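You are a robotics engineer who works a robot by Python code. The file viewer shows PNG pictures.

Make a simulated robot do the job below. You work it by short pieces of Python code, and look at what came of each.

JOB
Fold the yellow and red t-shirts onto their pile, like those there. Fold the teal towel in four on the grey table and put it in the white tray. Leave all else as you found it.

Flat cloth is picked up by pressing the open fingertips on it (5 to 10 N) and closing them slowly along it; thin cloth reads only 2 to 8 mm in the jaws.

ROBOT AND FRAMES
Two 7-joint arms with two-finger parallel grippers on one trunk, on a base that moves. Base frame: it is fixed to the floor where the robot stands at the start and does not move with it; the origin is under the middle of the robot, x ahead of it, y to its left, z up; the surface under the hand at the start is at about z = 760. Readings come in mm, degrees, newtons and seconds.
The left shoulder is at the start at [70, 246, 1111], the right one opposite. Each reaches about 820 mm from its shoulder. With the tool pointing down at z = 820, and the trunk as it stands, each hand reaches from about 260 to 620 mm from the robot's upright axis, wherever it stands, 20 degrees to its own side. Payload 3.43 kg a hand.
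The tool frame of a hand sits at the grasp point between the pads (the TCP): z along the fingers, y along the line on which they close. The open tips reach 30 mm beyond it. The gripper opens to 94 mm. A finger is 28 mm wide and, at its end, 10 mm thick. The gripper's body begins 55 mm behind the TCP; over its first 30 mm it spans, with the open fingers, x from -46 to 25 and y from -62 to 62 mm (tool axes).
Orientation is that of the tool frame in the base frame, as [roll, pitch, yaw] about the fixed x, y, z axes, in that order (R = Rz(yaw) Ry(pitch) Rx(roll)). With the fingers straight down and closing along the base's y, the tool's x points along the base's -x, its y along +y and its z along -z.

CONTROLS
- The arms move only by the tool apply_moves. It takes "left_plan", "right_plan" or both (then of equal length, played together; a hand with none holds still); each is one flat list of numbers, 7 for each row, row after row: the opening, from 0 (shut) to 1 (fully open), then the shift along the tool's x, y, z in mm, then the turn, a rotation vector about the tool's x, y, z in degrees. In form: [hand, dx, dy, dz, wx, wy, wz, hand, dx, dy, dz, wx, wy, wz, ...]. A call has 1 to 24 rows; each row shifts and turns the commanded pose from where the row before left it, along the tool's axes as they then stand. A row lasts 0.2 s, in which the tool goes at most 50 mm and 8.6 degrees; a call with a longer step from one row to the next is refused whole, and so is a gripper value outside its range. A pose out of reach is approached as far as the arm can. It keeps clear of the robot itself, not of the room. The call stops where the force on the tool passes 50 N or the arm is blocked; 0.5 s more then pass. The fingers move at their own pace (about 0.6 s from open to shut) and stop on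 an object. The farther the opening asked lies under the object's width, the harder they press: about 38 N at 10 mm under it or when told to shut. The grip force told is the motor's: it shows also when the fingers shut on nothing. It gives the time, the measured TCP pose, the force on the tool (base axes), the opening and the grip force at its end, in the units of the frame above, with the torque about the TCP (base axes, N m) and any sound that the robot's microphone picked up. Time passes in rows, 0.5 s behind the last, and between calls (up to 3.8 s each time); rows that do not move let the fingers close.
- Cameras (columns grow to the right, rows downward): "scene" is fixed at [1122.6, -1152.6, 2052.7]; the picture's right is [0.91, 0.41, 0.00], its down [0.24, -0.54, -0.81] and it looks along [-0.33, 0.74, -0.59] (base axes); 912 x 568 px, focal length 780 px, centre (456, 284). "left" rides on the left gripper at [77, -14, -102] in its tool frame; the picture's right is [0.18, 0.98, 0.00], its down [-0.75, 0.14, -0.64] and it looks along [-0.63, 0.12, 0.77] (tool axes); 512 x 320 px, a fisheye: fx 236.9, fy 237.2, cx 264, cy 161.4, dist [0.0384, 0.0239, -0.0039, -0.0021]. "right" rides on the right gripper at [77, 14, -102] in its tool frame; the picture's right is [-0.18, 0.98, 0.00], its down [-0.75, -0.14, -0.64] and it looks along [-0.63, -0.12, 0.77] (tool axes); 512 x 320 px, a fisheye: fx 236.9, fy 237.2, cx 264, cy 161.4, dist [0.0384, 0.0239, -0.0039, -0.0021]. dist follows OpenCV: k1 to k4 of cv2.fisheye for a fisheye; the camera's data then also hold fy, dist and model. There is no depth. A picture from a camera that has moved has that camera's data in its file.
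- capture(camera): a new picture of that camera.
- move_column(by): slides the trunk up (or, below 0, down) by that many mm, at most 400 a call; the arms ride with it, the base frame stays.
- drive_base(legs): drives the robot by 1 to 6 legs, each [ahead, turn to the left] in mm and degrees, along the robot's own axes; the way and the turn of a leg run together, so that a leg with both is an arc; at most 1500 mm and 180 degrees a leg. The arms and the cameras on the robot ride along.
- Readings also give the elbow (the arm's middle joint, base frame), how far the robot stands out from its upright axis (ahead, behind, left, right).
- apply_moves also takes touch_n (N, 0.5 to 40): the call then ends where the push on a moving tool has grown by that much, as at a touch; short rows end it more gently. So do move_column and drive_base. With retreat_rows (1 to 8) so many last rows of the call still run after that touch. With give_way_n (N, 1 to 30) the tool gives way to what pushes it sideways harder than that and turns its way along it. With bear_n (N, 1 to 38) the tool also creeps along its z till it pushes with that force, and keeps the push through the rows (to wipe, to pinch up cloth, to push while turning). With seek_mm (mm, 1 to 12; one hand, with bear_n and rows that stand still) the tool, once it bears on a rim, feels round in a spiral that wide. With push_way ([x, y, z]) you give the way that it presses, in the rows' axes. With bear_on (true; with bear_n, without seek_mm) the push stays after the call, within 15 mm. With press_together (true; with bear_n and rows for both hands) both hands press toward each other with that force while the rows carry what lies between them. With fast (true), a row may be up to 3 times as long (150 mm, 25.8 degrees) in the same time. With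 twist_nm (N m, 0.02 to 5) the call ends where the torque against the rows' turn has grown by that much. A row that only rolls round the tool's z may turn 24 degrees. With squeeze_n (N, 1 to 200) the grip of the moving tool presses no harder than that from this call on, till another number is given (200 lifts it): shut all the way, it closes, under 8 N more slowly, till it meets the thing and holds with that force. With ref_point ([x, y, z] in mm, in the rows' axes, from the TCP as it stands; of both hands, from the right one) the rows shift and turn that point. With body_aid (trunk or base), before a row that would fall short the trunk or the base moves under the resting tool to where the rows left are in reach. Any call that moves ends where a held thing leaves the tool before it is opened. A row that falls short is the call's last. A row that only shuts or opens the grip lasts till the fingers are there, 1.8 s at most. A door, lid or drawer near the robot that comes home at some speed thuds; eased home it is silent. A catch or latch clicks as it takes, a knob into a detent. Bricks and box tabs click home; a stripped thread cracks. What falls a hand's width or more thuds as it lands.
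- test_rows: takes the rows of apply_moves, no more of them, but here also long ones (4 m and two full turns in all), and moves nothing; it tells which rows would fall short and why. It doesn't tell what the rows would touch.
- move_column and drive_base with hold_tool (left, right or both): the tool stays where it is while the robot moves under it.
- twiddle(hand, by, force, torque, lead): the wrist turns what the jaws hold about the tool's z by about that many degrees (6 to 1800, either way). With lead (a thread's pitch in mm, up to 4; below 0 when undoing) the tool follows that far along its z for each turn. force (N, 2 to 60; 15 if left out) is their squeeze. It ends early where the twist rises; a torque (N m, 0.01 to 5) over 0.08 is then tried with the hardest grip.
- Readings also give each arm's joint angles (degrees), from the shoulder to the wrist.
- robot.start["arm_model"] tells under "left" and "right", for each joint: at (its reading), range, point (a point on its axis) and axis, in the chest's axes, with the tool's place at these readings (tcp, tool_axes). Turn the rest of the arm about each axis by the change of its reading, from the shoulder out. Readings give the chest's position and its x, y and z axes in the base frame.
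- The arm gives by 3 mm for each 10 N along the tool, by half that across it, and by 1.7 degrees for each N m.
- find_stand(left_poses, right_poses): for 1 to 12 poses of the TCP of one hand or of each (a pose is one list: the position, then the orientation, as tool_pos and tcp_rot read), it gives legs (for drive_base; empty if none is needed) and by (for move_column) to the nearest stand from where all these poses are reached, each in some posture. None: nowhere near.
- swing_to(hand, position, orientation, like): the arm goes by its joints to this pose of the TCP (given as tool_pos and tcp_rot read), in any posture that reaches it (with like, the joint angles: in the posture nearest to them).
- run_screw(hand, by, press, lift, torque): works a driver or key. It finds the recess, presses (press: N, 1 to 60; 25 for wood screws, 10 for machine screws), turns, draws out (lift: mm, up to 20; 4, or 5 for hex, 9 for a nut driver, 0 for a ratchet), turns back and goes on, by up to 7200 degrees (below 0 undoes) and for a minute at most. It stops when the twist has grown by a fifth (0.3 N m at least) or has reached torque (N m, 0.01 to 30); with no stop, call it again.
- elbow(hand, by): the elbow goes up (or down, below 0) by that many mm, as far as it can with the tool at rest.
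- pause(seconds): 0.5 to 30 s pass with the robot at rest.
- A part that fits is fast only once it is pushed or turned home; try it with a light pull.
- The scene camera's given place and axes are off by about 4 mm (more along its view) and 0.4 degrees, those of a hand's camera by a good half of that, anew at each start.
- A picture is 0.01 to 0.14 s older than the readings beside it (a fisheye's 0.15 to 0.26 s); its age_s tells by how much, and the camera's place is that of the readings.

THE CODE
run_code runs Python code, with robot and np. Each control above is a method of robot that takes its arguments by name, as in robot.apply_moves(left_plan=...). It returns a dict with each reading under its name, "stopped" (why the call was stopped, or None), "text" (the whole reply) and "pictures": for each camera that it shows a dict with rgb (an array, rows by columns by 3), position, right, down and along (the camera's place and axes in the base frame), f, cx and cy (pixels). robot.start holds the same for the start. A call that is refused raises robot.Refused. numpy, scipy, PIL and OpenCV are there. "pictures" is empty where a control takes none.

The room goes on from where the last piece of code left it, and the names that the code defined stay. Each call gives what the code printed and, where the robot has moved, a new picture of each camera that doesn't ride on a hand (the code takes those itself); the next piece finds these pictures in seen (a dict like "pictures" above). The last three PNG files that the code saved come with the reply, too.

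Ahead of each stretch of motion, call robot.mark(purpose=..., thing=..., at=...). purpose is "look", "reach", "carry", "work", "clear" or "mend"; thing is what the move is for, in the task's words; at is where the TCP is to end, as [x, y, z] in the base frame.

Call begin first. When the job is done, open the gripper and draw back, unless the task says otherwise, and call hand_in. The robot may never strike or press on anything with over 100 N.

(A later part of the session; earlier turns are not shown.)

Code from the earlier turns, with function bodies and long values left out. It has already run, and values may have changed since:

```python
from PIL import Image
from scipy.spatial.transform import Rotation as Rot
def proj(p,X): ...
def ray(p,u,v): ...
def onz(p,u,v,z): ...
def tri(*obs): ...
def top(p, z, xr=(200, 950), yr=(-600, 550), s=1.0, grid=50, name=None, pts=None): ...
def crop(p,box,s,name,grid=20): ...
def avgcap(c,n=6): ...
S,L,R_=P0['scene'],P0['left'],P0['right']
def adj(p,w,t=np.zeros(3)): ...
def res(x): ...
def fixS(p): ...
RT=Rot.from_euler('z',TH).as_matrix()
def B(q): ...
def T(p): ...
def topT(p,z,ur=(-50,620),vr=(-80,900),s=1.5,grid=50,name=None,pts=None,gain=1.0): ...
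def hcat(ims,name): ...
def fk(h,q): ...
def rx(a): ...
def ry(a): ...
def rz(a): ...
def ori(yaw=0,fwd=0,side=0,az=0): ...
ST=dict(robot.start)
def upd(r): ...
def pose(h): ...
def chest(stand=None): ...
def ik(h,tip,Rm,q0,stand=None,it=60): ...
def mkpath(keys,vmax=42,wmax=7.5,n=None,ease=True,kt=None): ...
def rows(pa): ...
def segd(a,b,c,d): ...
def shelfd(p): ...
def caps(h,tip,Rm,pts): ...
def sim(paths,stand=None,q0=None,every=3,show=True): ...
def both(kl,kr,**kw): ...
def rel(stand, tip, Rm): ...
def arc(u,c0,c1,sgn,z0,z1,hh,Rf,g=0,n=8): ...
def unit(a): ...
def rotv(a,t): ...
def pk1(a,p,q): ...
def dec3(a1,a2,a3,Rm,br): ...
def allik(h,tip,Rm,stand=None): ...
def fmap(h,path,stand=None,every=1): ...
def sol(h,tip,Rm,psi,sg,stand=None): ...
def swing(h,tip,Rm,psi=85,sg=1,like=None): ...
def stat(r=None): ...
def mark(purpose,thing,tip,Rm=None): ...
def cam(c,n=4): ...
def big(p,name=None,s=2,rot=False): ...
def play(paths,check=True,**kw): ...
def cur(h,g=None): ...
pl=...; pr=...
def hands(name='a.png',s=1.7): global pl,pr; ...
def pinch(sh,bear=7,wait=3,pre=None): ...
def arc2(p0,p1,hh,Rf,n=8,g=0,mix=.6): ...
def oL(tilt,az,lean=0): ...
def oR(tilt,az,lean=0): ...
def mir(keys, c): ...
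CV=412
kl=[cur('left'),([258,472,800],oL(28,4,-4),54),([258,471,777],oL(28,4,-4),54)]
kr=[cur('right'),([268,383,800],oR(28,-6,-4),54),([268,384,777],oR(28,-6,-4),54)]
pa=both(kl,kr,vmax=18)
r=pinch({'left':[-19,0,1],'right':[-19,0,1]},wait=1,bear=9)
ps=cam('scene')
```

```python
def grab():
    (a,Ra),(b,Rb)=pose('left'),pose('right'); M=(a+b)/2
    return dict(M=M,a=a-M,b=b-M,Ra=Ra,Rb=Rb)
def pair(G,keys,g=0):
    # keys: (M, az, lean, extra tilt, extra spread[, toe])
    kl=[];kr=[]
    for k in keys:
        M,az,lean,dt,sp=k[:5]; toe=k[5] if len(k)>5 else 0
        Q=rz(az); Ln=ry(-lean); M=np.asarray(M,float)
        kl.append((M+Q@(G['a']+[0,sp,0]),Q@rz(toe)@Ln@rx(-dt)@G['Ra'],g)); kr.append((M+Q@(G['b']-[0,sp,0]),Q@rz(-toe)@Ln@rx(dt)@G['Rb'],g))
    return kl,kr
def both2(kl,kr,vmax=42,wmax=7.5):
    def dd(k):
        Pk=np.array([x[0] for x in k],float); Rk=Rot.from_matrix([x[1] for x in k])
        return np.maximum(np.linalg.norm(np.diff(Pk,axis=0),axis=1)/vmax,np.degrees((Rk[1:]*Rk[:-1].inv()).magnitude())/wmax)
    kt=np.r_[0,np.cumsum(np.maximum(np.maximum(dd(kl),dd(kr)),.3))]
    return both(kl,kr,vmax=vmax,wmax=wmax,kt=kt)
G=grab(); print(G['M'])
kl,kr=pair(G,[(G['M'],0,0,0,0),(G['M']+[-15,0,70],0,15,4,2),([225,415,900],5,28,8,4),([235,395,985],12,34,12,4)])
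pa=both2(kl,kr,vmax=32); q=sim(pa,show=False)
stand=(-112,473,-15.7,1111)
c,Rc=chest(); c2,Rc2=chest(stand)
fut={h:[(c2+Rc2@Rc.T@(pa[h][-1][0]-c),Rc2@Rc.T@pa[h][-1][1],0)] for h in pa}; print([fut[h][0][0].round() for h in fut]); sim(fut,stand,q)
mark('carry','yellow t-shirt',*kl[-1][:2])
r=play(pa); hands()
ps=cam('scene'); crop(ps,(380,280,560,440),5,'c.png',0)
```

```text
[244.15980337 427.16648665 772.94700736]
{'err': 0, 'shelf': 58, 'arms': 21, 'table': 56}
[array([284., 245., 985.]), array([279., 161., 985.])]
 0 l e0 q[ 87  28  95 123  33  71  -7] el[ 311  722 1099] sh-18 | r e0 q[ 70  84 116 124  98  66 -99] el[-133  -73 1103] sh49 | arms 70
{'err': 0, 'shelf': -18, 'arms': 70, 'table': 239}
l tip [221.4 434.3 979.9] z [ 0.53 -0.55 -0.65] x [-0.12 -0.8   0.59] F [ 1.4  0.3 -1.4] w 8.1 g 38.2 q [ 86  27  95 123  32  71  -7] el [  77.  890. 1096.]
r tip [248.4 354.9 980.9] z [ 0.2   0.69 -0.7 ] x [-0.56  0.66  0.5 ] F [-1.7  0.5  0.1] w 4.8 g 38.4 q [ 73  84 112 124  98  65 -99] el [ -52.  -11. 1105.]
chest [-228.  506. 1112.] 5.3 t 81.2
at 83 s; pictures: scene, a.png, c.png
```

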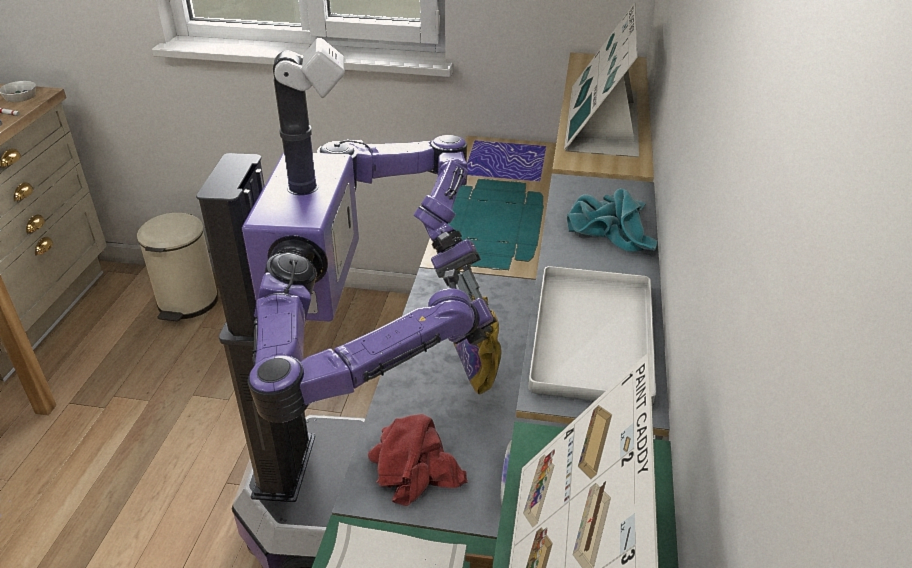

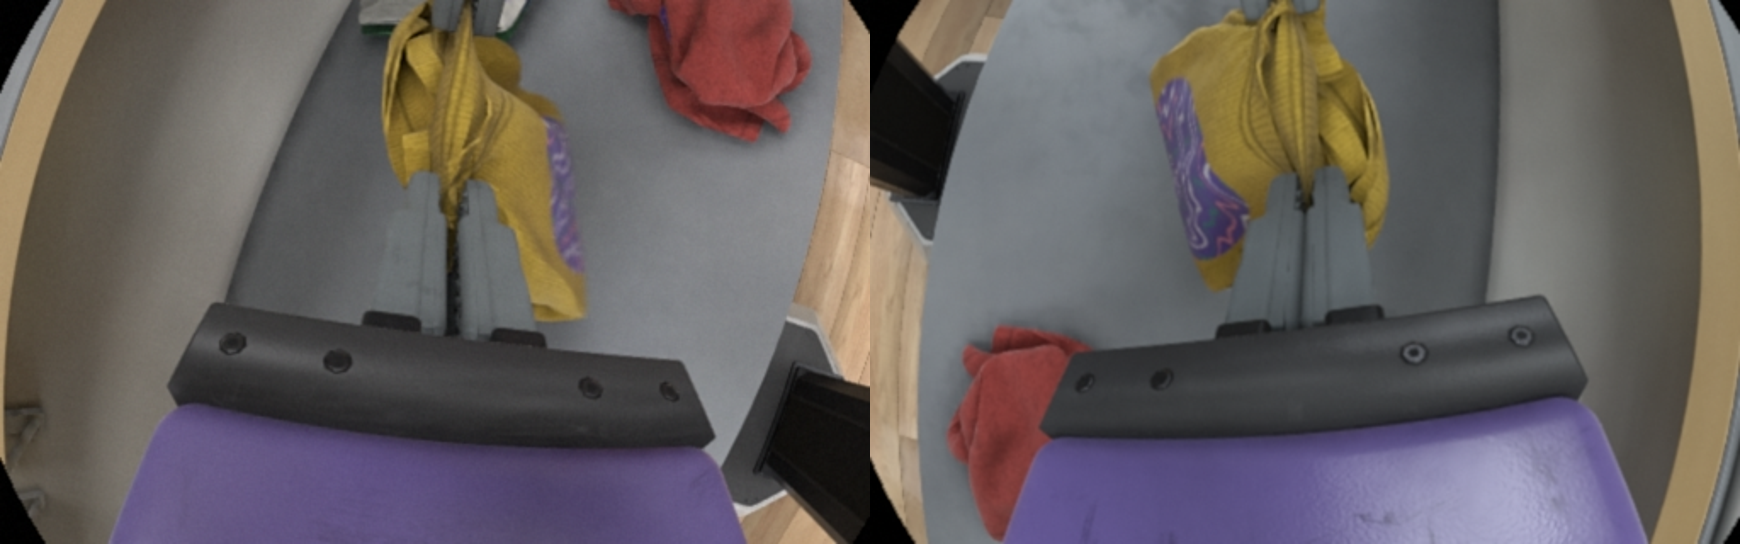

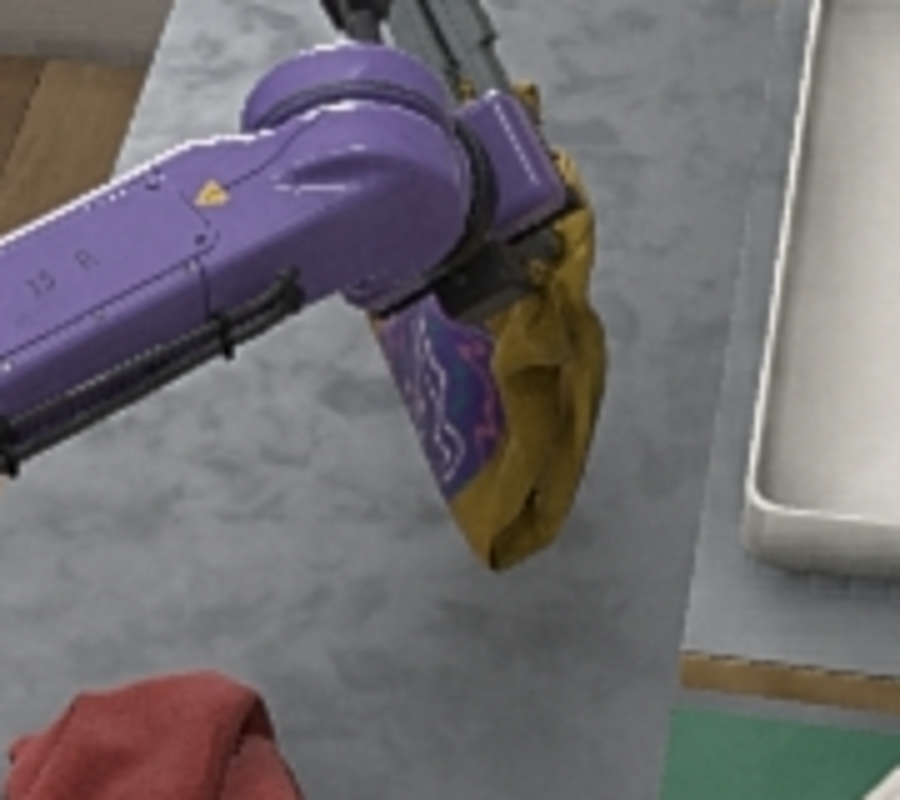

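```python
stand=(-112,484,-10.7,1111)
c,Rc=chest(); c2,Rc2=chest(stand)
now={h:(c2+Rc2@Rc.T@(pose(h)[0]-c),Rc2@Rc.T@pose(h)[1],0) for h in('left','right')}; print([now[h][0].round() for h in now])
kl,kr=pair(G,[([325,150,975],0,40,16,4),([375,147,925],0,42,18,4),([430,147,865],0,32,16,3,5),([478,147,812],0,12,12,0,12)])
pa=both2([now['left']]+kl,[now['right']]+kr,vmax=30)
fmap('left',pa['left'],stand,3); fmap('right',pa['right'],stand,3)
for psi in(90,120):
    q0={'left':sol('left',*now['left'][:2],psi,1,stand)[0],'right':np.array(ST['right_joint angles'])}
    sim(pa,stand,q0,2)
```

```text
[array([301., 291., 979.]), array([305., 208., 980.])]
     psi    |        |        |        |        |        | (| = -45,0,45,90,135,180)  j6>0 / j6<0
l  0 123  ............ssssss########################+++++++   ...........+ss..ss###################+++++++.....
l  3 110  ............ssss+###########################+++++   ..............ss+####################++++++.....+
l  6 101  ..............+++++#########################+++++   ...............++++################+++++.....++++
l  9  87  ...............ssss+########################+++++   .................ss+############++++++.....++++++
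l 12  64  .................ssssss###################+++++..   ................sss..ss++++++++++++.........+++..
l 14  52  ..................ss+++++##############+++++++...   ................ssss+++.....................++...
     psi    |        |        |        |        |        | (| = -45,0,45,90,135,180)  j6>0 / j6<0
r  0 124  ......++++++++...++...++++++####.................   ......++++++++++++++++++++++####.................
r  3 112  ...++++#####++++.......++..+++#..................   ...++++#####+++++++++++++..+++#..................
r  6  98  +++++#########++++.....++#######+................   +++++###########################+................
r  9  82  ++++#######+++++.......++#########++.............   ++++##############################++.............
r 12  58  ++.........++++.....+++#############+++..........   ++##################################+++..........
r 14  44  ...++++++++++......+++###############+++.........   #####################################+++.........
 0 l e0 q[ 91  28  91 123  34  67  -3] el[ 288  769 1115] sh7 | r e0 q[ 73  84 112 124  98  65 -99] el[ -85  -62 1105] sh19 | arms 69
 2 l e0 q[ 91  19  90 116  29  68   0] el[ 293  724 1114] sh2 | r e0 q[  71   87  112  118  106   67 -114] el[-101  -62 1109] sh17 | arms 70
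 4 l e0 q[ 89  10  89 106  24  66   2] el[ 291  678 1108] sh2 | r e0 q[  70   86  111  107  112   73 -132] el[ -96  -62 1105] sh5 | arms 71
 6 l e0 q[ 85  10  87 101  21  59   2] el[ 291  680 1087] sh2 | r e0 q[  68   80  110   98  113   72 -139] el[ -65  -60 1091] sh6 | arms 72
 8 l e0 q[80 10 87 92 23 51  1] el[ 287  679 1060] sh2 | r e0 q[  67   70  107   87  111   71 -140] el[ -21  -51 1071] sh-21 | arms 71
10 l e0 q[77  7 87 81 31 47 -2] el[ 281  664 1045] sh6 | r e0 q[  69   60  104   76  106   72 -135] el[  24  -34 1057] sh-6 | arms 69
12 l e0 q[ 75   1  89  64  51  45 -12] el[ 273  637 1035] sh19 | r e0 q[  73   47   99   58  101   81 -129] el[  81    0 1051] sh13 | arms 64
14 l e0 q[ 73  -4  92  52  61  47 -22] el[ 264  614 1030] sh24 | r e0 q[  75   38   96   44   99   88 -129] el[ 117   33 1050] sh24 | arms 61
{'err': 0, 'shelf': -21, 'arms': 61, 'table': 82}
 0 l e0 q[ 61  21 115 123  16  90 -29] el[263 745 986] sh21 | r e0 q[ 73  84 112 124  98  65 -99] el[ -85  -62 1105] sh19 | arms 69
 2 l e0 q[ 62  13 112 116  11  89 -27] el[266 704 988] sh23 | r e0 q[  71   87  112  118  106   67 -114] el[-101  -62 1109] sh17 | arms 70
 4 l e0 q[ 63   5 110 106   6  84 -25] el[261 662 987] sh19 | r e0 q[  70   86  111  107  112   73 -132] el[ -96  -62 1105] sh5 | arms 71
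 6 l e0 q[ 59   6 110 101   6  75 -27] el[253 668 970] sh25 | r e0 q[  68   80  110   98  113   72 -139] el[ -65  -60 1091] sh6 | arms 72
 8 l e0 q[ 55   6 112  92  10  66 -28] el[243 668 954] sh2 | r e0 q[  67   70  107   87  111   71 -140] el[ -21  -51 1071] sh-21 | arms 71
10 l e0 q[ 54   2 114  81  15  62 -29] el[238 653 951] sh6 | r e0 q[  69   60  104   76  106   72 -135] el[  24  -34 1057] sh-6 | arms 69
12 l e0 q[ 56  -4 118  64  25  62 -32] el[235 624 961] sh21 | r e0 q[  73   47   99   58  101   81 -129] el[  81    0 1051] sh13 | arms 64
14 l e0 q[ 58  -8 121  52  32  62 -35] el[233 601 973] sh29 | r e0 q[  75   38   96   44   99   88 -129] el[ 117   33 1050] sh24 | arms 61
{'err': 0, 'shelf': -21, 'arms': 61, 'table': 82}
at 83 s; pictures: none, as the robot has not moved
```

```python
PL_a,PR_a,PS_a=pl,pr,ps
mark('carry','yellow t-shirt',now['left'][0])
r=upd(robot.elbow(hand='left',by=-120)); stat(r)
r=upd(robot.drive_base(legs=[[0,-16],[118,0]])); stat(r)
hands(); ps=cam('scene')
hcat([Image.fromarray(PL_a['rgb']).crop((0,180,120,320)).resize((720,840),Image.BICUBIC),Image.fromarray(pl['rgb']).crop((0,120,160,320)).resize((672,840),Image.BICUBIC)],'b.png')
```

```text
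l tip [221.5 433.8 979.8] z [ 0.53 -0.55 -0.65] x [-0.12 -0.8   0.58] F [ 1.6  0.  -1.4] w 8.1 g 38.1 q [ 59  20 117 123  14  92 -31] el [ 59. 855. 978.]
r tip [248.3 354.7 980.6] z [ 0.2   0.69 -0.7 ] x [-0.56  0.67  0.5 ] F [-2.1  0.2 -0.5] w 4.8 g 38.0 q [ 70  84 115 124  98  65 -99] el [ -52.  -11. 1103.]
chest [-228.  506. 1110.] 5.3 t 84.0
l tip [301.7 292.4 979.4] z [ 0.36 -0.67 -0.65] x [-0.33 -0.74  0.59] F [ 1.8  0.3 -1.1] w 8.1 g 38.2 q [ 59  20 117 123  14  92 -31] el [258. 742. 978.]
r tip [305.1 208.7 980.1] z [ 0.38  0.61 -0.7 ] x [-0.36  0.79  0.5 ] F [-1.5  0.7 -0.2] w 4.8 g 37.9 q [ 70  84 115 124  98  65 -99] el [ -85.  -62. 1103.]
chest [-112.  484. 1110.] -10.5 t 86.8
at 89 s; pictures: scene, a.png, b.png
```

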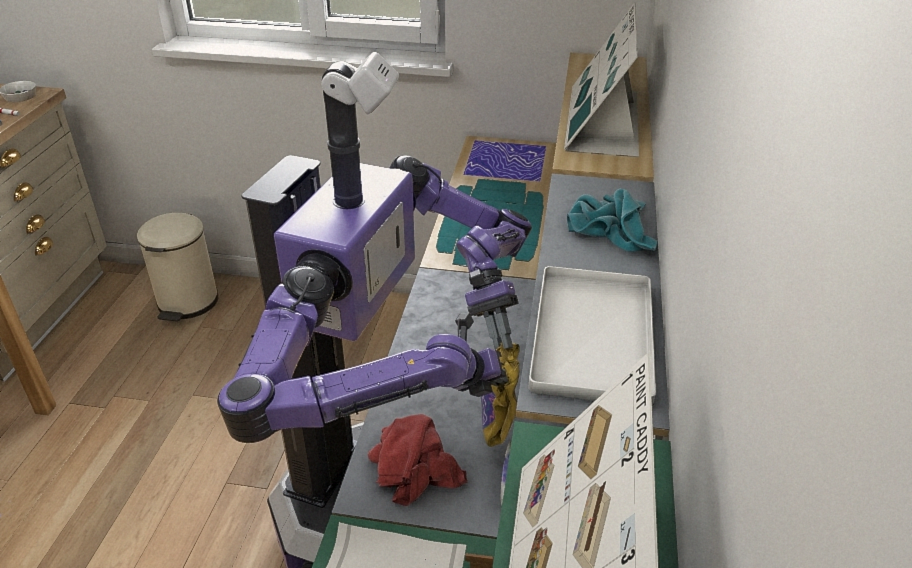

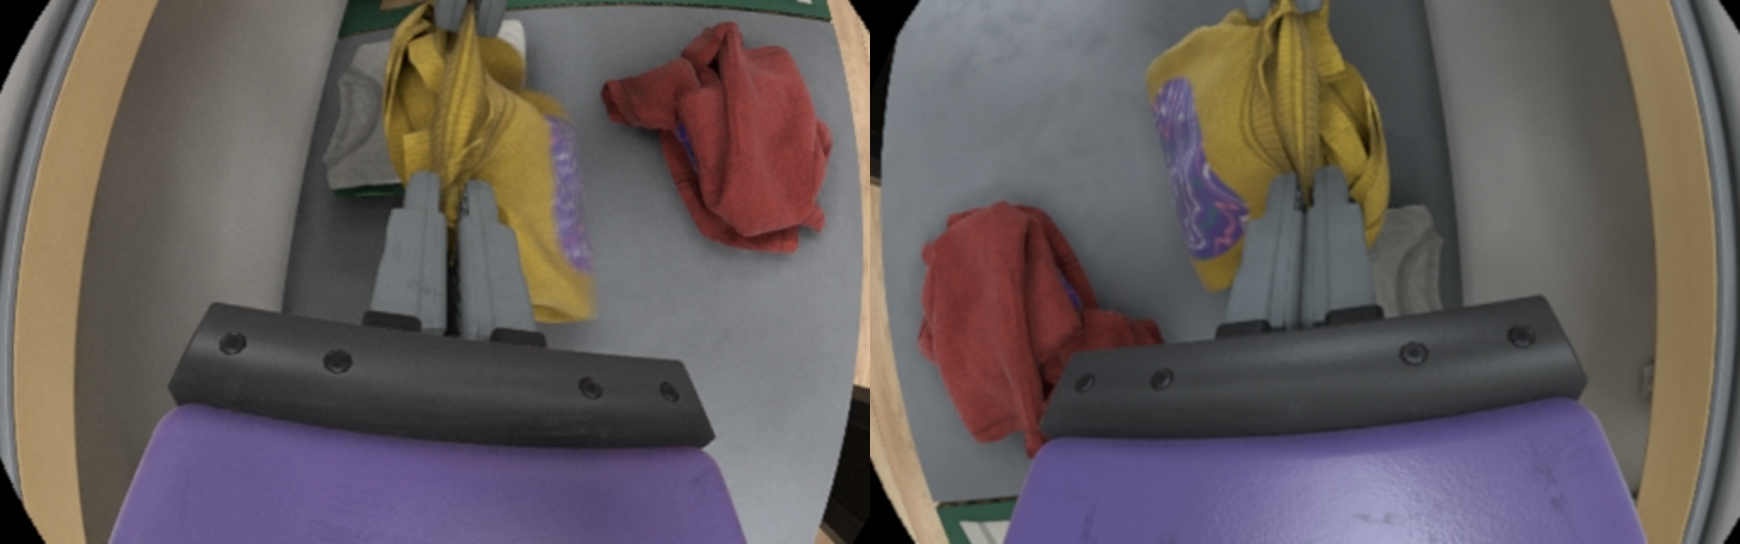

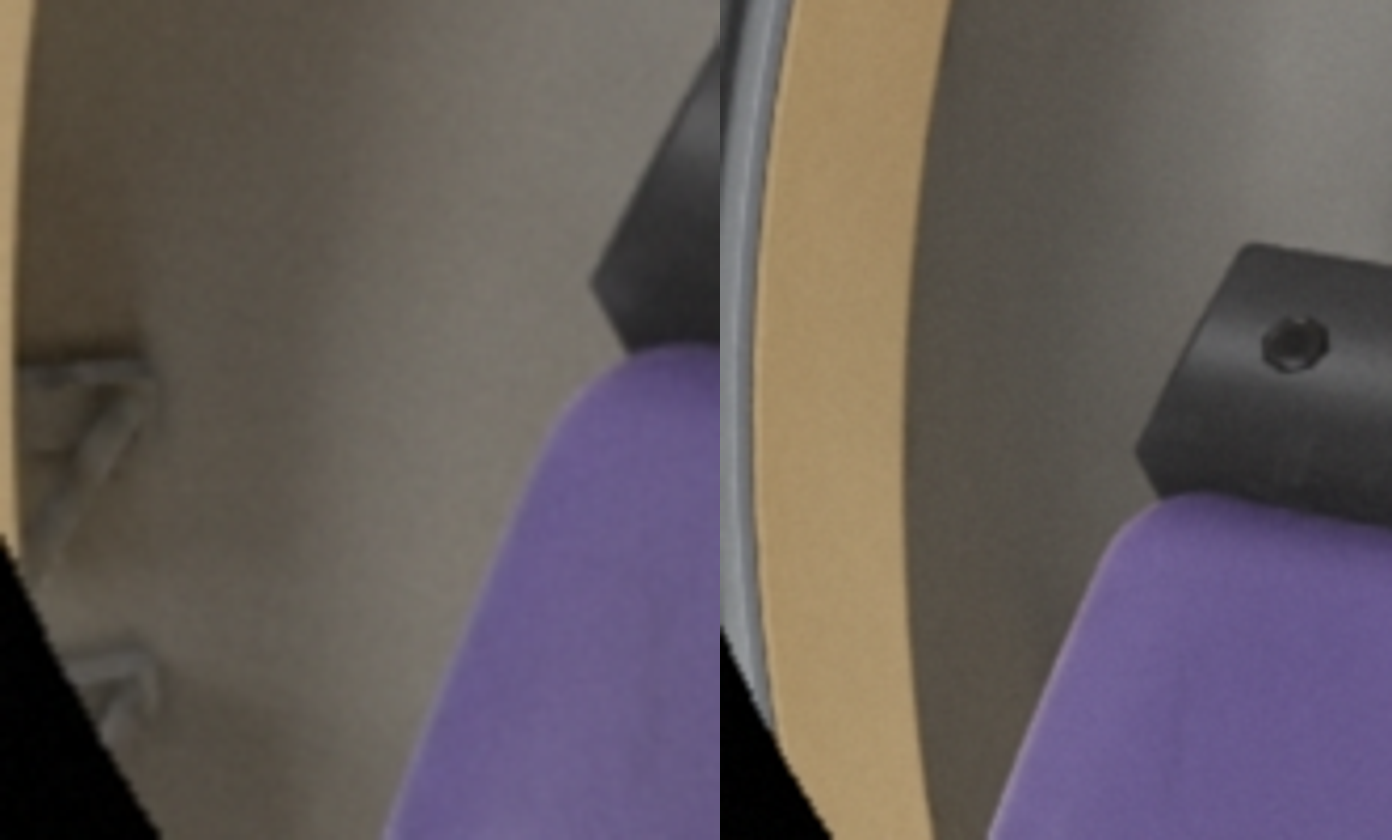

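```python
def onu(p,uu,vv,u0):
    d=RT.T@ray(p,uu,vv); c=T(p['position']); return (c+d*(u0-c[0])/d[0]).round()
def triT(*obs):
    X,e=tri(*obs); return T(X).round(1),e
print('brackets',onu(PL_a,26,243,600),onu(PL_a,26,290,600),onu(pr,453,223,600))
print('pile shoulder L',triT((pl,194,110.6),(pr,328,120.6),(R_,293,164.5)))
print('pile neck L',triT((pl,190,94),(pr,337,140),(R_,286,172)))
print('pile near R',triT((pl,522/1.7,22/1.7),(R_,219.25,142.5),(L,84.7,109.3)))
print('bottom L',triT((pl,597/1.7,317/1.7),(pr,278/1.7,75/1.7)))
print('bottom R',triT((ps,490,446),(pr,343/1.7,290/1.7)))
print('cams',T(pl['position']).round(),T(pr['position']).round())
# shelf front face: top and bottom edge from both cameras
for p_,a,b in((pl,(14/1.7,200/1.7),(77/1.7,200/1.7)),(pr,((1712-870)/1.7,200/1.7),((1655-870)/1.7,200/1.7))): print(onu(p_,*a,348),onu(p_,*b,348))
```

```text
brackets [600. 782. 988.] [600. 907. 989.] [600.  65. 981.]
pile shoulder L (array([503.3, 234. , 810. ]), array([3.6, 2. , 5.3]))
pile neck L (array([527.6, 200.1, 803.3]), array([3.2, 1.1, 4.2]))
pile near R (array([332.5,  45.8, 786.5]), array([2. , 0.2, 1.8]))
bottom L (array([245.5, 327.4, 849.3]), array([1.9, 1.9]))
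bottom R (array([289.9, 174.4, 816.8]), array([0.4, 0.4]))
cams [ 240.  325. 1116.] [ 239.  191. 1118.]
[ 348.  319. 1100.] [ 348.  316. 1086.]
[ 348.  197. 1096.] [ 348.  199. 1082.]
at 89 s; pictures: none, as the robot has not moved
```

```python
kl,kr=pair(G,[([312,165,975],0,38,18,4),([325,147,955],0,40,22,4),([385,147,892],0,40,22,4),([425,147,850],0,33,21,3,4)])
pa=both2([cur('left',0)]+kl,[cur('right',0)]+kr,vmax=26); sim(pa,every=3)
mark('carry','yellow t-shirt',[476,185,812])
r=play(pa); hands(); ps=cam('scene')
hcat([topT(pl,812,ur=(250,580),vr=(0,280),s=2.6,gain=1.3),topT(pr,812,ur=(250,580),vr=(0,280),s=2.6,gain=1.3)],'b.png')
```

```text
0 l e0 q[ 59  20 117 123  14  92 -31] el[259 742 977] sh21 | r e0 q[ 70  84 115 124  98  65 -99] el[ -83  -62 1102] sh18 | arms 69
 3 l e0 q[ 59  11 114 114   8  87 -28] el[257 693 971] sh24 | r e0 q[  68   87  114  114  110   70 -123] el[ -99  -62 1106] sh14 | arms 71
 6 l e0 q[ 53   7 113 104   6  71 -29] el[237 675 943] sh35 | r e0 q[  64   81  112   97  118   76 -146] el[ -72  -61 1089] sh13 | arms 73
 9 l e0 q[ 49   7 114  93  12  58 -33] el[227 679 930] sh20 | r e0 q[  63   68  109   83  115   76 -150] el[ -15  -48 1059] sh-1 | arms 73
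12 l e0 q[ 49   4 116  81  17  54 -33] el[223 663 928] sh34 | r e0 q[  65   59  106   71  111   76 -145] el[  28  -29 1043] sh22 | arms 70
{'err': 0, 'shelf': -5, 'arms': 69, 'table': 96}
l tip [419.5 187.9 851.2] z [ 0.38 -0.74 -0.55] x [-0.29 -0.67  0.69] F [ 1.6 -0.3 -0.4] w 8.1 g 38.1 q [ 49   4 115  81  18  53 -32] el [224. 664. 931.]
r tip [427.8 106.7 850.6] z [ 0.32  0.72 -0.61] x [-0.42  0.69  0.59] F [-1.9  0.1  0.6] w 4.5 g 38.3 q [  65   59  107   71  111   76 -145] el [  27.  -29. 1044.]
chest [-113.  484. 1111.] -10.5 t 92.1
at 92 s; pictures: scene, a.png, b.png
```

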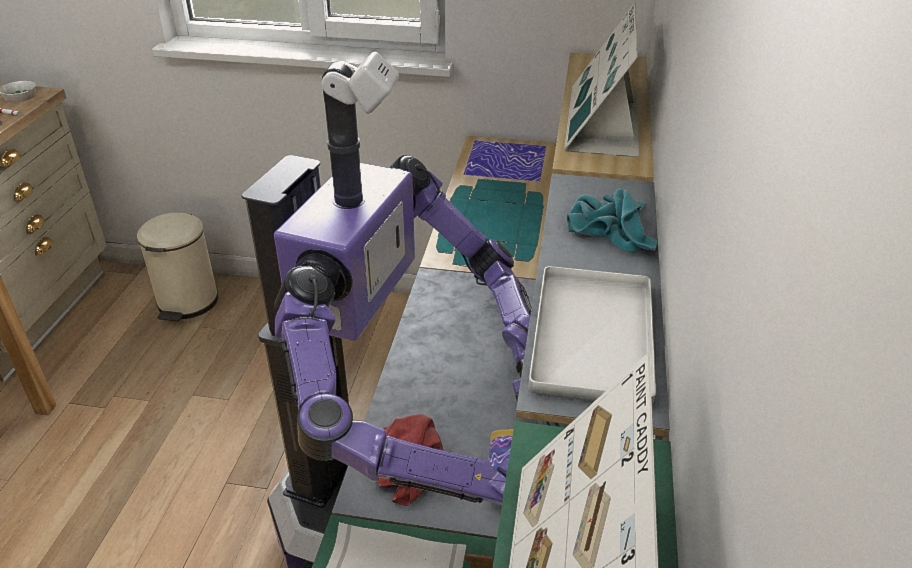

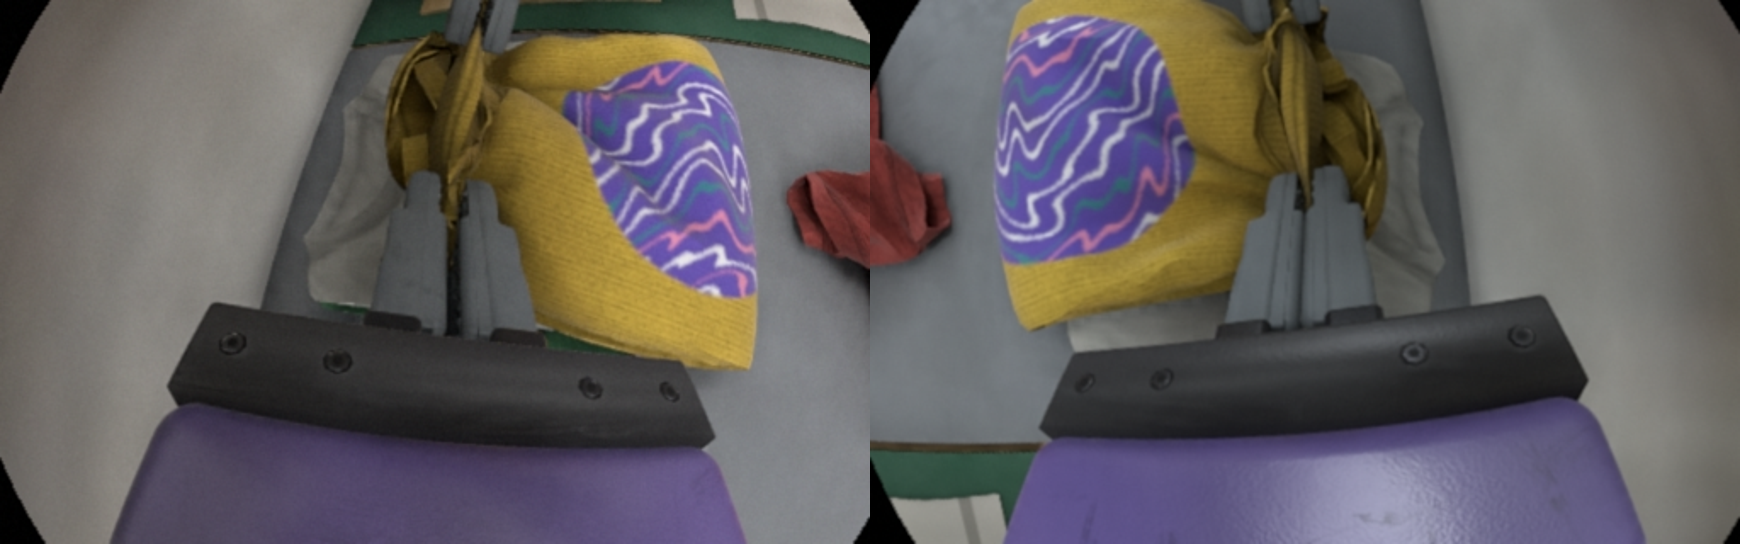

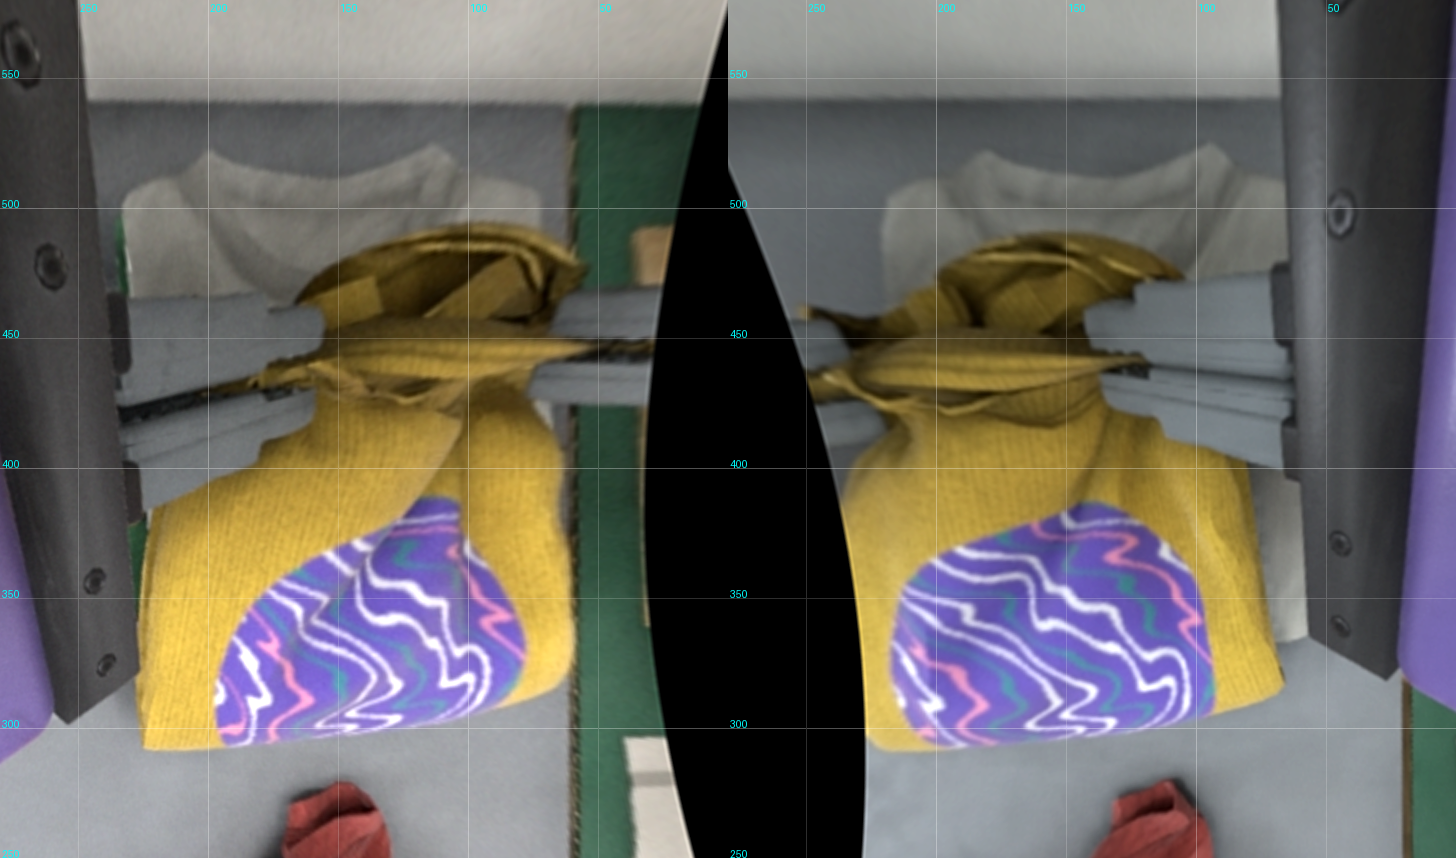

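```python
def safe(pa,lim=0):
    import io,contextlib
    b=io.StringIO()
    with contextlib.redirect_stdout(b): sim(pa,show=False)
    w=eval(b.getvalue().strip()); print(w)
    return w['shelf']>=lim and w['table']>=5
kl,kr=pair(G,[([452,145,830],-4,22,17,2,6),([472,143,813],-7,10,12,1,8)])
pa=both2([cur('left',0)]+kl,[cur('right',0)]+kr,vmax=14,wmax=5)
if safe(pa):
    r=play(pa); hands()
    hcat([topT(pl,808,ur=(250,580),vr=(0,280),s=2.6,gain=1.3),topT(pr,808,ur=(250,580),vr=(0,280),s=2.6,gain=1.3)],'b.png')
```

```text
{'err': 0, 'shelf': 21, 'arms': 64, 'table': 83}
l tip [468.8 182.2 819.3] z [ 0.12 -0.65 -0.75] x [-0.   -0.75  0.66] F [-3.3  1.3  8.1] w 8.1 g 37.8 q [ 63 -11 122  41  48  64 -56] el [236. 587. 996.]
r tip [467.6 103.  818.4] z [ 0.19  0.61 -0.77] x [0.03 0.78 0.62] F [-6.4 -1.1 10.5] w 4.5 g 37.7 q [  75   42   96   48   99   87 -124] el [ 104.   20. 1051.]
chest [-117.  485. 1110.] -10.5 t 94.3
at 94 s; pictures: scene, a.png, b.png
```

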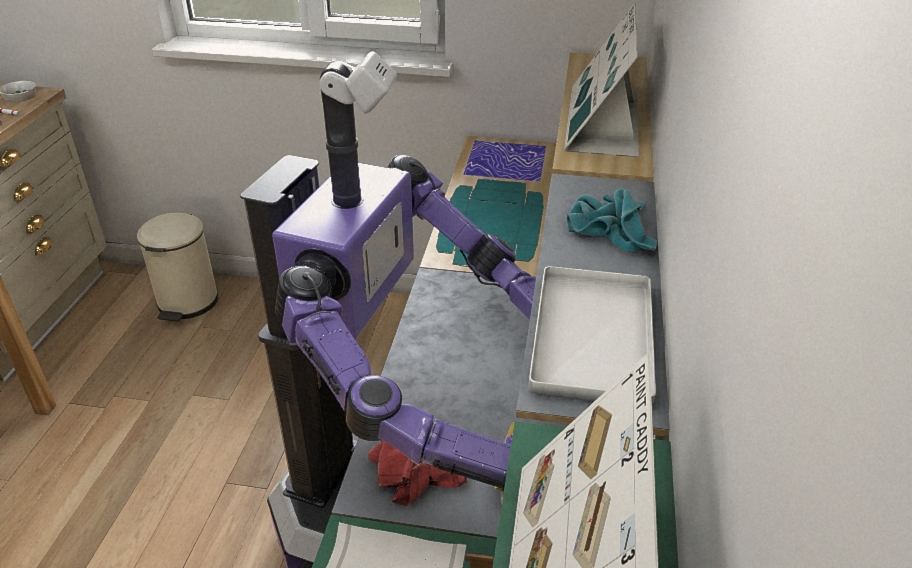

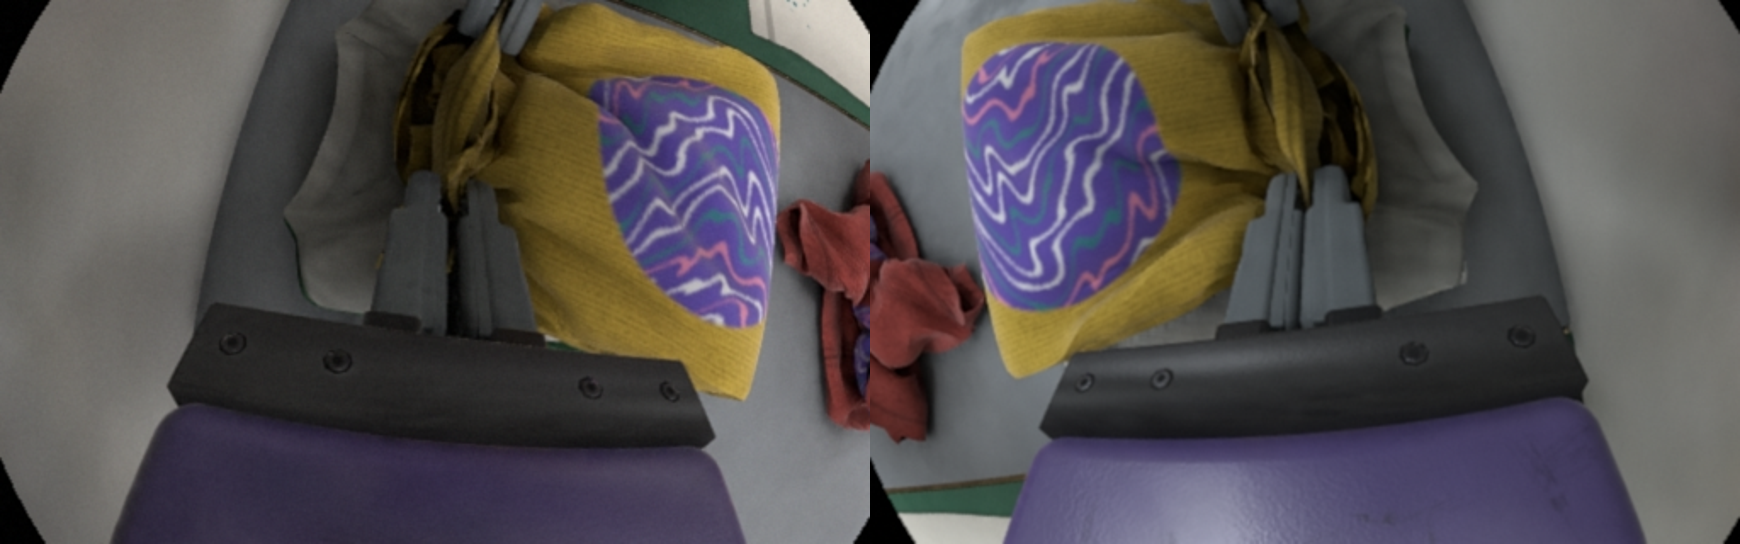

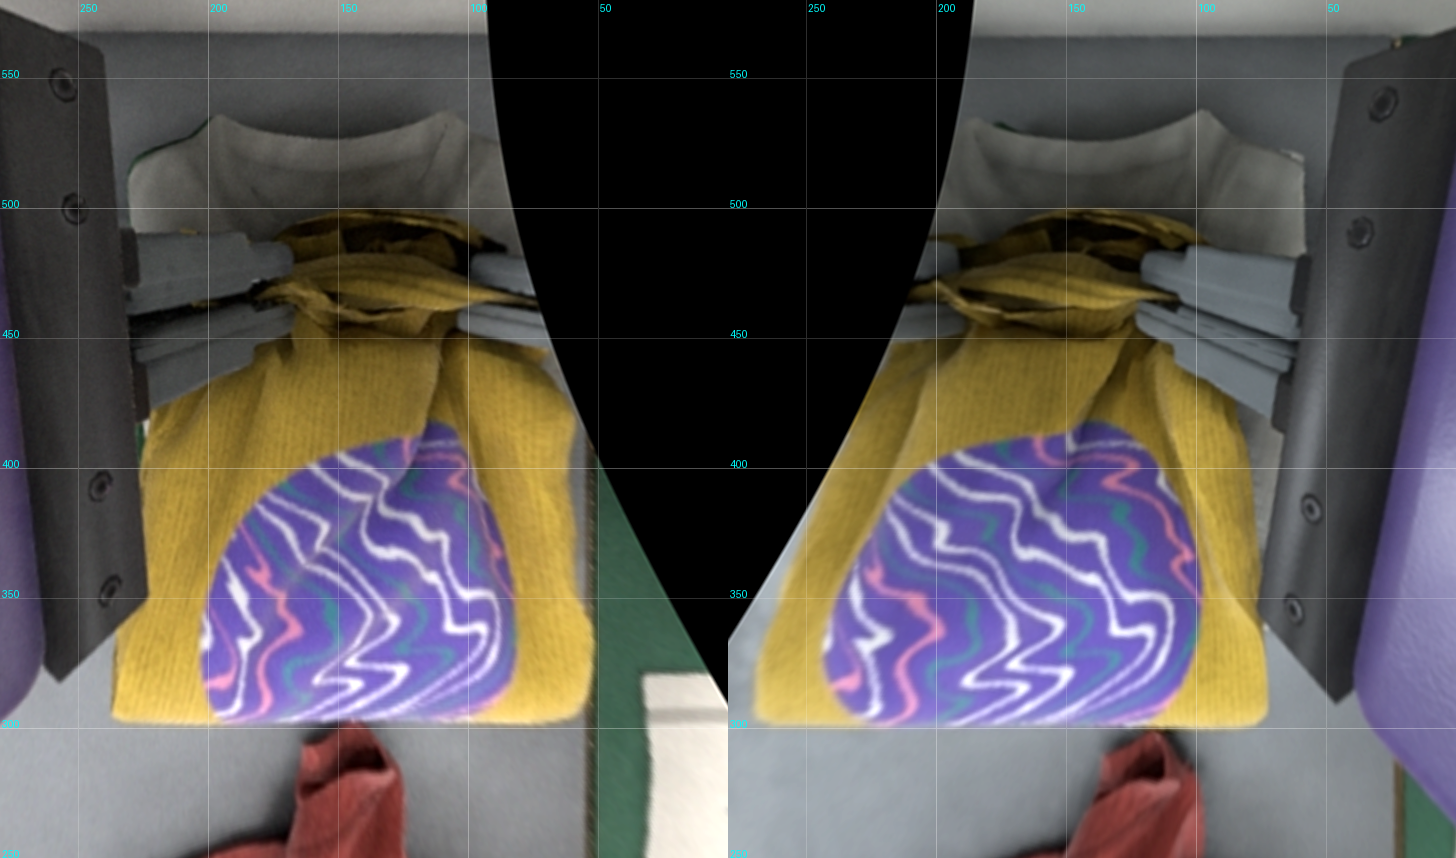

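```python
print('fold L',triT((pl,742/1.7,396/1.7),(pr,97/1.7,38/1.7)))
print('fold R',triT((pl,772/1.7,78/1.7),(pr,146/1.7,376/1.7)))
print('pile neck L',triT((pl,285/1.7,213/1.7),(pr,533/1.7,8/1.7)))
print('pile neck R',triT((pl,338/1.7,35/1.7),(pr,608/1.7,186/1.7)))
hcat([topT(R_,798,ur=(280,580),vr=(0,280),s=2,gain=1.2),topT(pl,830,ur=(280,580),vr=(0,280),s=2,gain=1.3),topT(pr,830,ur=(280,580),vr=(0,280),s=2,gain=1.3)],'b.png')
```

```text
fold L (array([337. , 230.5, 839.6]), array([1.2, 1.2]))
fold R (array([322.8,  74.6, 824.8]), array([0.8, 0.8]))
pile neck L (array([539.9, 195.2, 795.9]), array([0.4, 0.4]))
pile neck R (array([545. ,  98.2, 790. ]), array([1.3, 1.3]))
at 94 s; pictures: b.png
```

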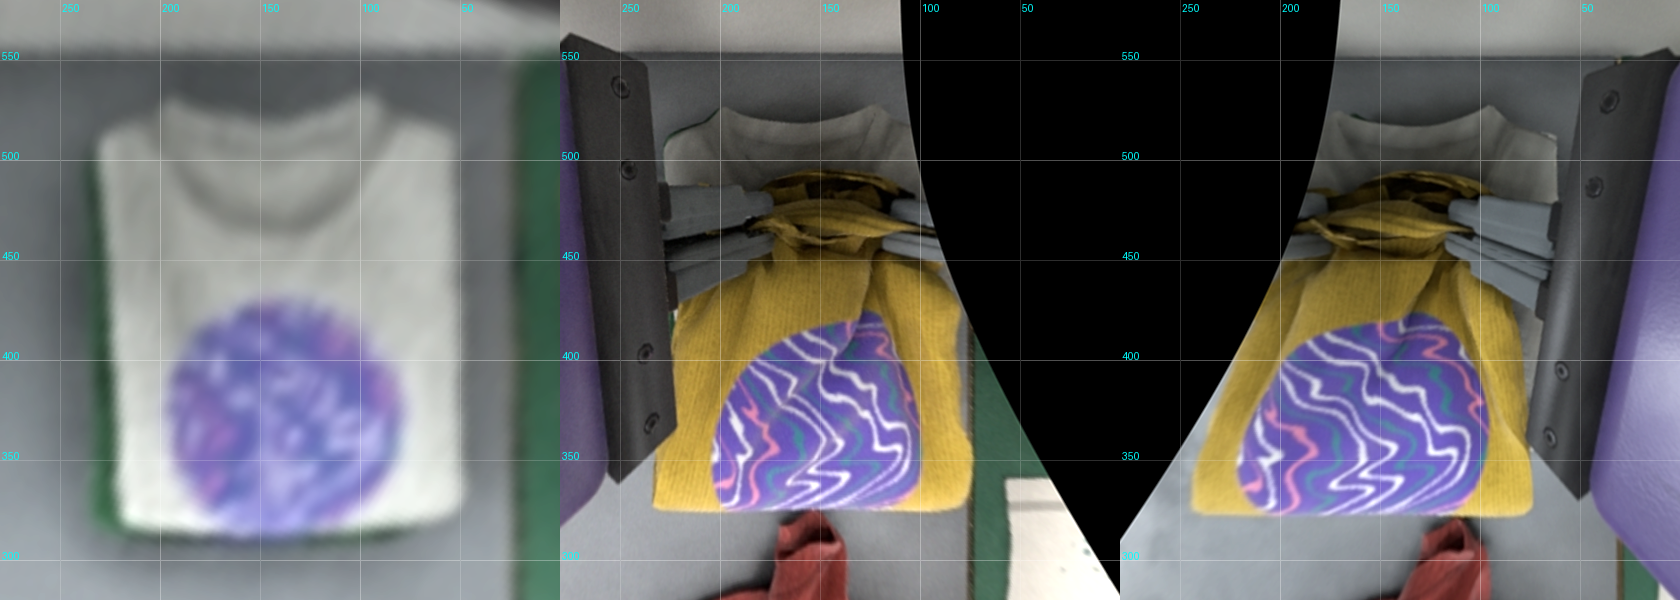

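```python
def byfinger(pt,Rm,g,way):
    y=Rm[:,1]*np.sign(Rm[:,1]@np.asarray(way,float)); return (np.asarray(pt,float)+y*(g/2+5),Rm,g)
def finger(h,way):
    tip,Rm=pose(h); y=Rm[:,1]*np.sign(Rm[:,1]@np.asarray(way,float)); return tip-y*(ST[h+'_width']/2+5)
pa={}
for h,s in(('left',1),('right',-1)):
    tip,Rm=pose(h); n0=finger(h,[1,0,0]); R1=ry(7)@Rm
    ks=[(tip,Rm,0),byfinger(n0+[0,0,3],R1,14,[1,0,0]),byfinger(n0+[0,2*s,3],R1,50,[1,0,0]),byfinger(n0+[12,4*s,9],ry(-10)@Rm,46,[1,0,0]),byfinger(n0+[58,14*s,7],ry(-24)@rx(-4*s)@Rm,30,[1,0,0]),byfinger(n0+[50,24*s,40],ry(-28)@rx(-12*s)@Rm,30,[1,0,0]),byfinger(n0+[-20,20*s,62],ry(-20)@rx(-14*s)@Rm,30,[1,0,0])]
    pa[h]=mkpath(ks,n=20,kt=[0,1.5,6,9,14,17,20],ease=False)
sim(pa,every=4)
if safe(pa):
    mark('clear','yellow t-shirt',*pa['left'][-1][:2])
    r=play(pa); hands()
    hcat([topT(pl,826,ur=(280,580),vr=(0,280),s=2.6,gain=1.3),topT(pr,826,ur=(280,580),vr=(0,280),s=2.6,gain=1.3)],'b.png')
```

```text
0 l e0 q[ 63 -11 122  41  48  64 -56] el[233 587 997] sh22 | r e0 q[  75   42   96   48   99   87 -124] el[ 101   21 1052] sh17 | arms 64
 4 l e3 q[ 73 -22 121  12  67  65 -72] el[ 221  539 1051] sh7 | r e0 q[  79   24   90   18   96  104 -136] el[ 156   90 1058] sh9 | arms 69
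 8 l e0 q[ 69 -10 110  37  62  57 -57] el[ 244  588 1023] sh13 | r e0 q[  76   36   96   39  100   88 -129] el[ 120   40 1056] sh8 | arms 75
12 l e0 q[ 67  -6 109  44  56  44 -53] el[ 248  609 1008] sh29 | r e0 q[  72   36  103   37  107   79 -139] el[ 116   41 1040] sh28 | arms 87
16 l e0 q[ 63   2 111  55  55  35 -54] el[253 648 989] sh37 | r e0 q[  72   31  108   22  112   88 -158] el[ 133   61 1039] sh38 | arms 114
20 l e0 q[ 60  10 111  76  46  42 -38] el[254 688 976] sh9 | r e0 q[  67   53  109   57  114   84 -140] el[  50  -14 1044] sh7 | arms 112
{'err': 5, 'shelf': 6, 'arms': 64, 'table': 82}
{'err': 5, 'shelf': 6, 'arms': 64, 'table': 82}
NOT RUN 0 left hand would fall short: row 4, 6 (row 4: joint 2 at its end (1 is at the shoulder); short by 4.0 mm and 0.0 degrees; another posture of the arm reaches the last pose; with body_aid the robot looks for a place from which the rows are in reach)
right hand would fall short: row 6 (row 6: the arm is stretched; short by 5.0 mm and 0.0 degrees; another posture of the arm reaches the last pose; with body_aid the robot looks for a place from which the rows are in reach)
at 94 s; pictures: scene, a.png, b.png
```

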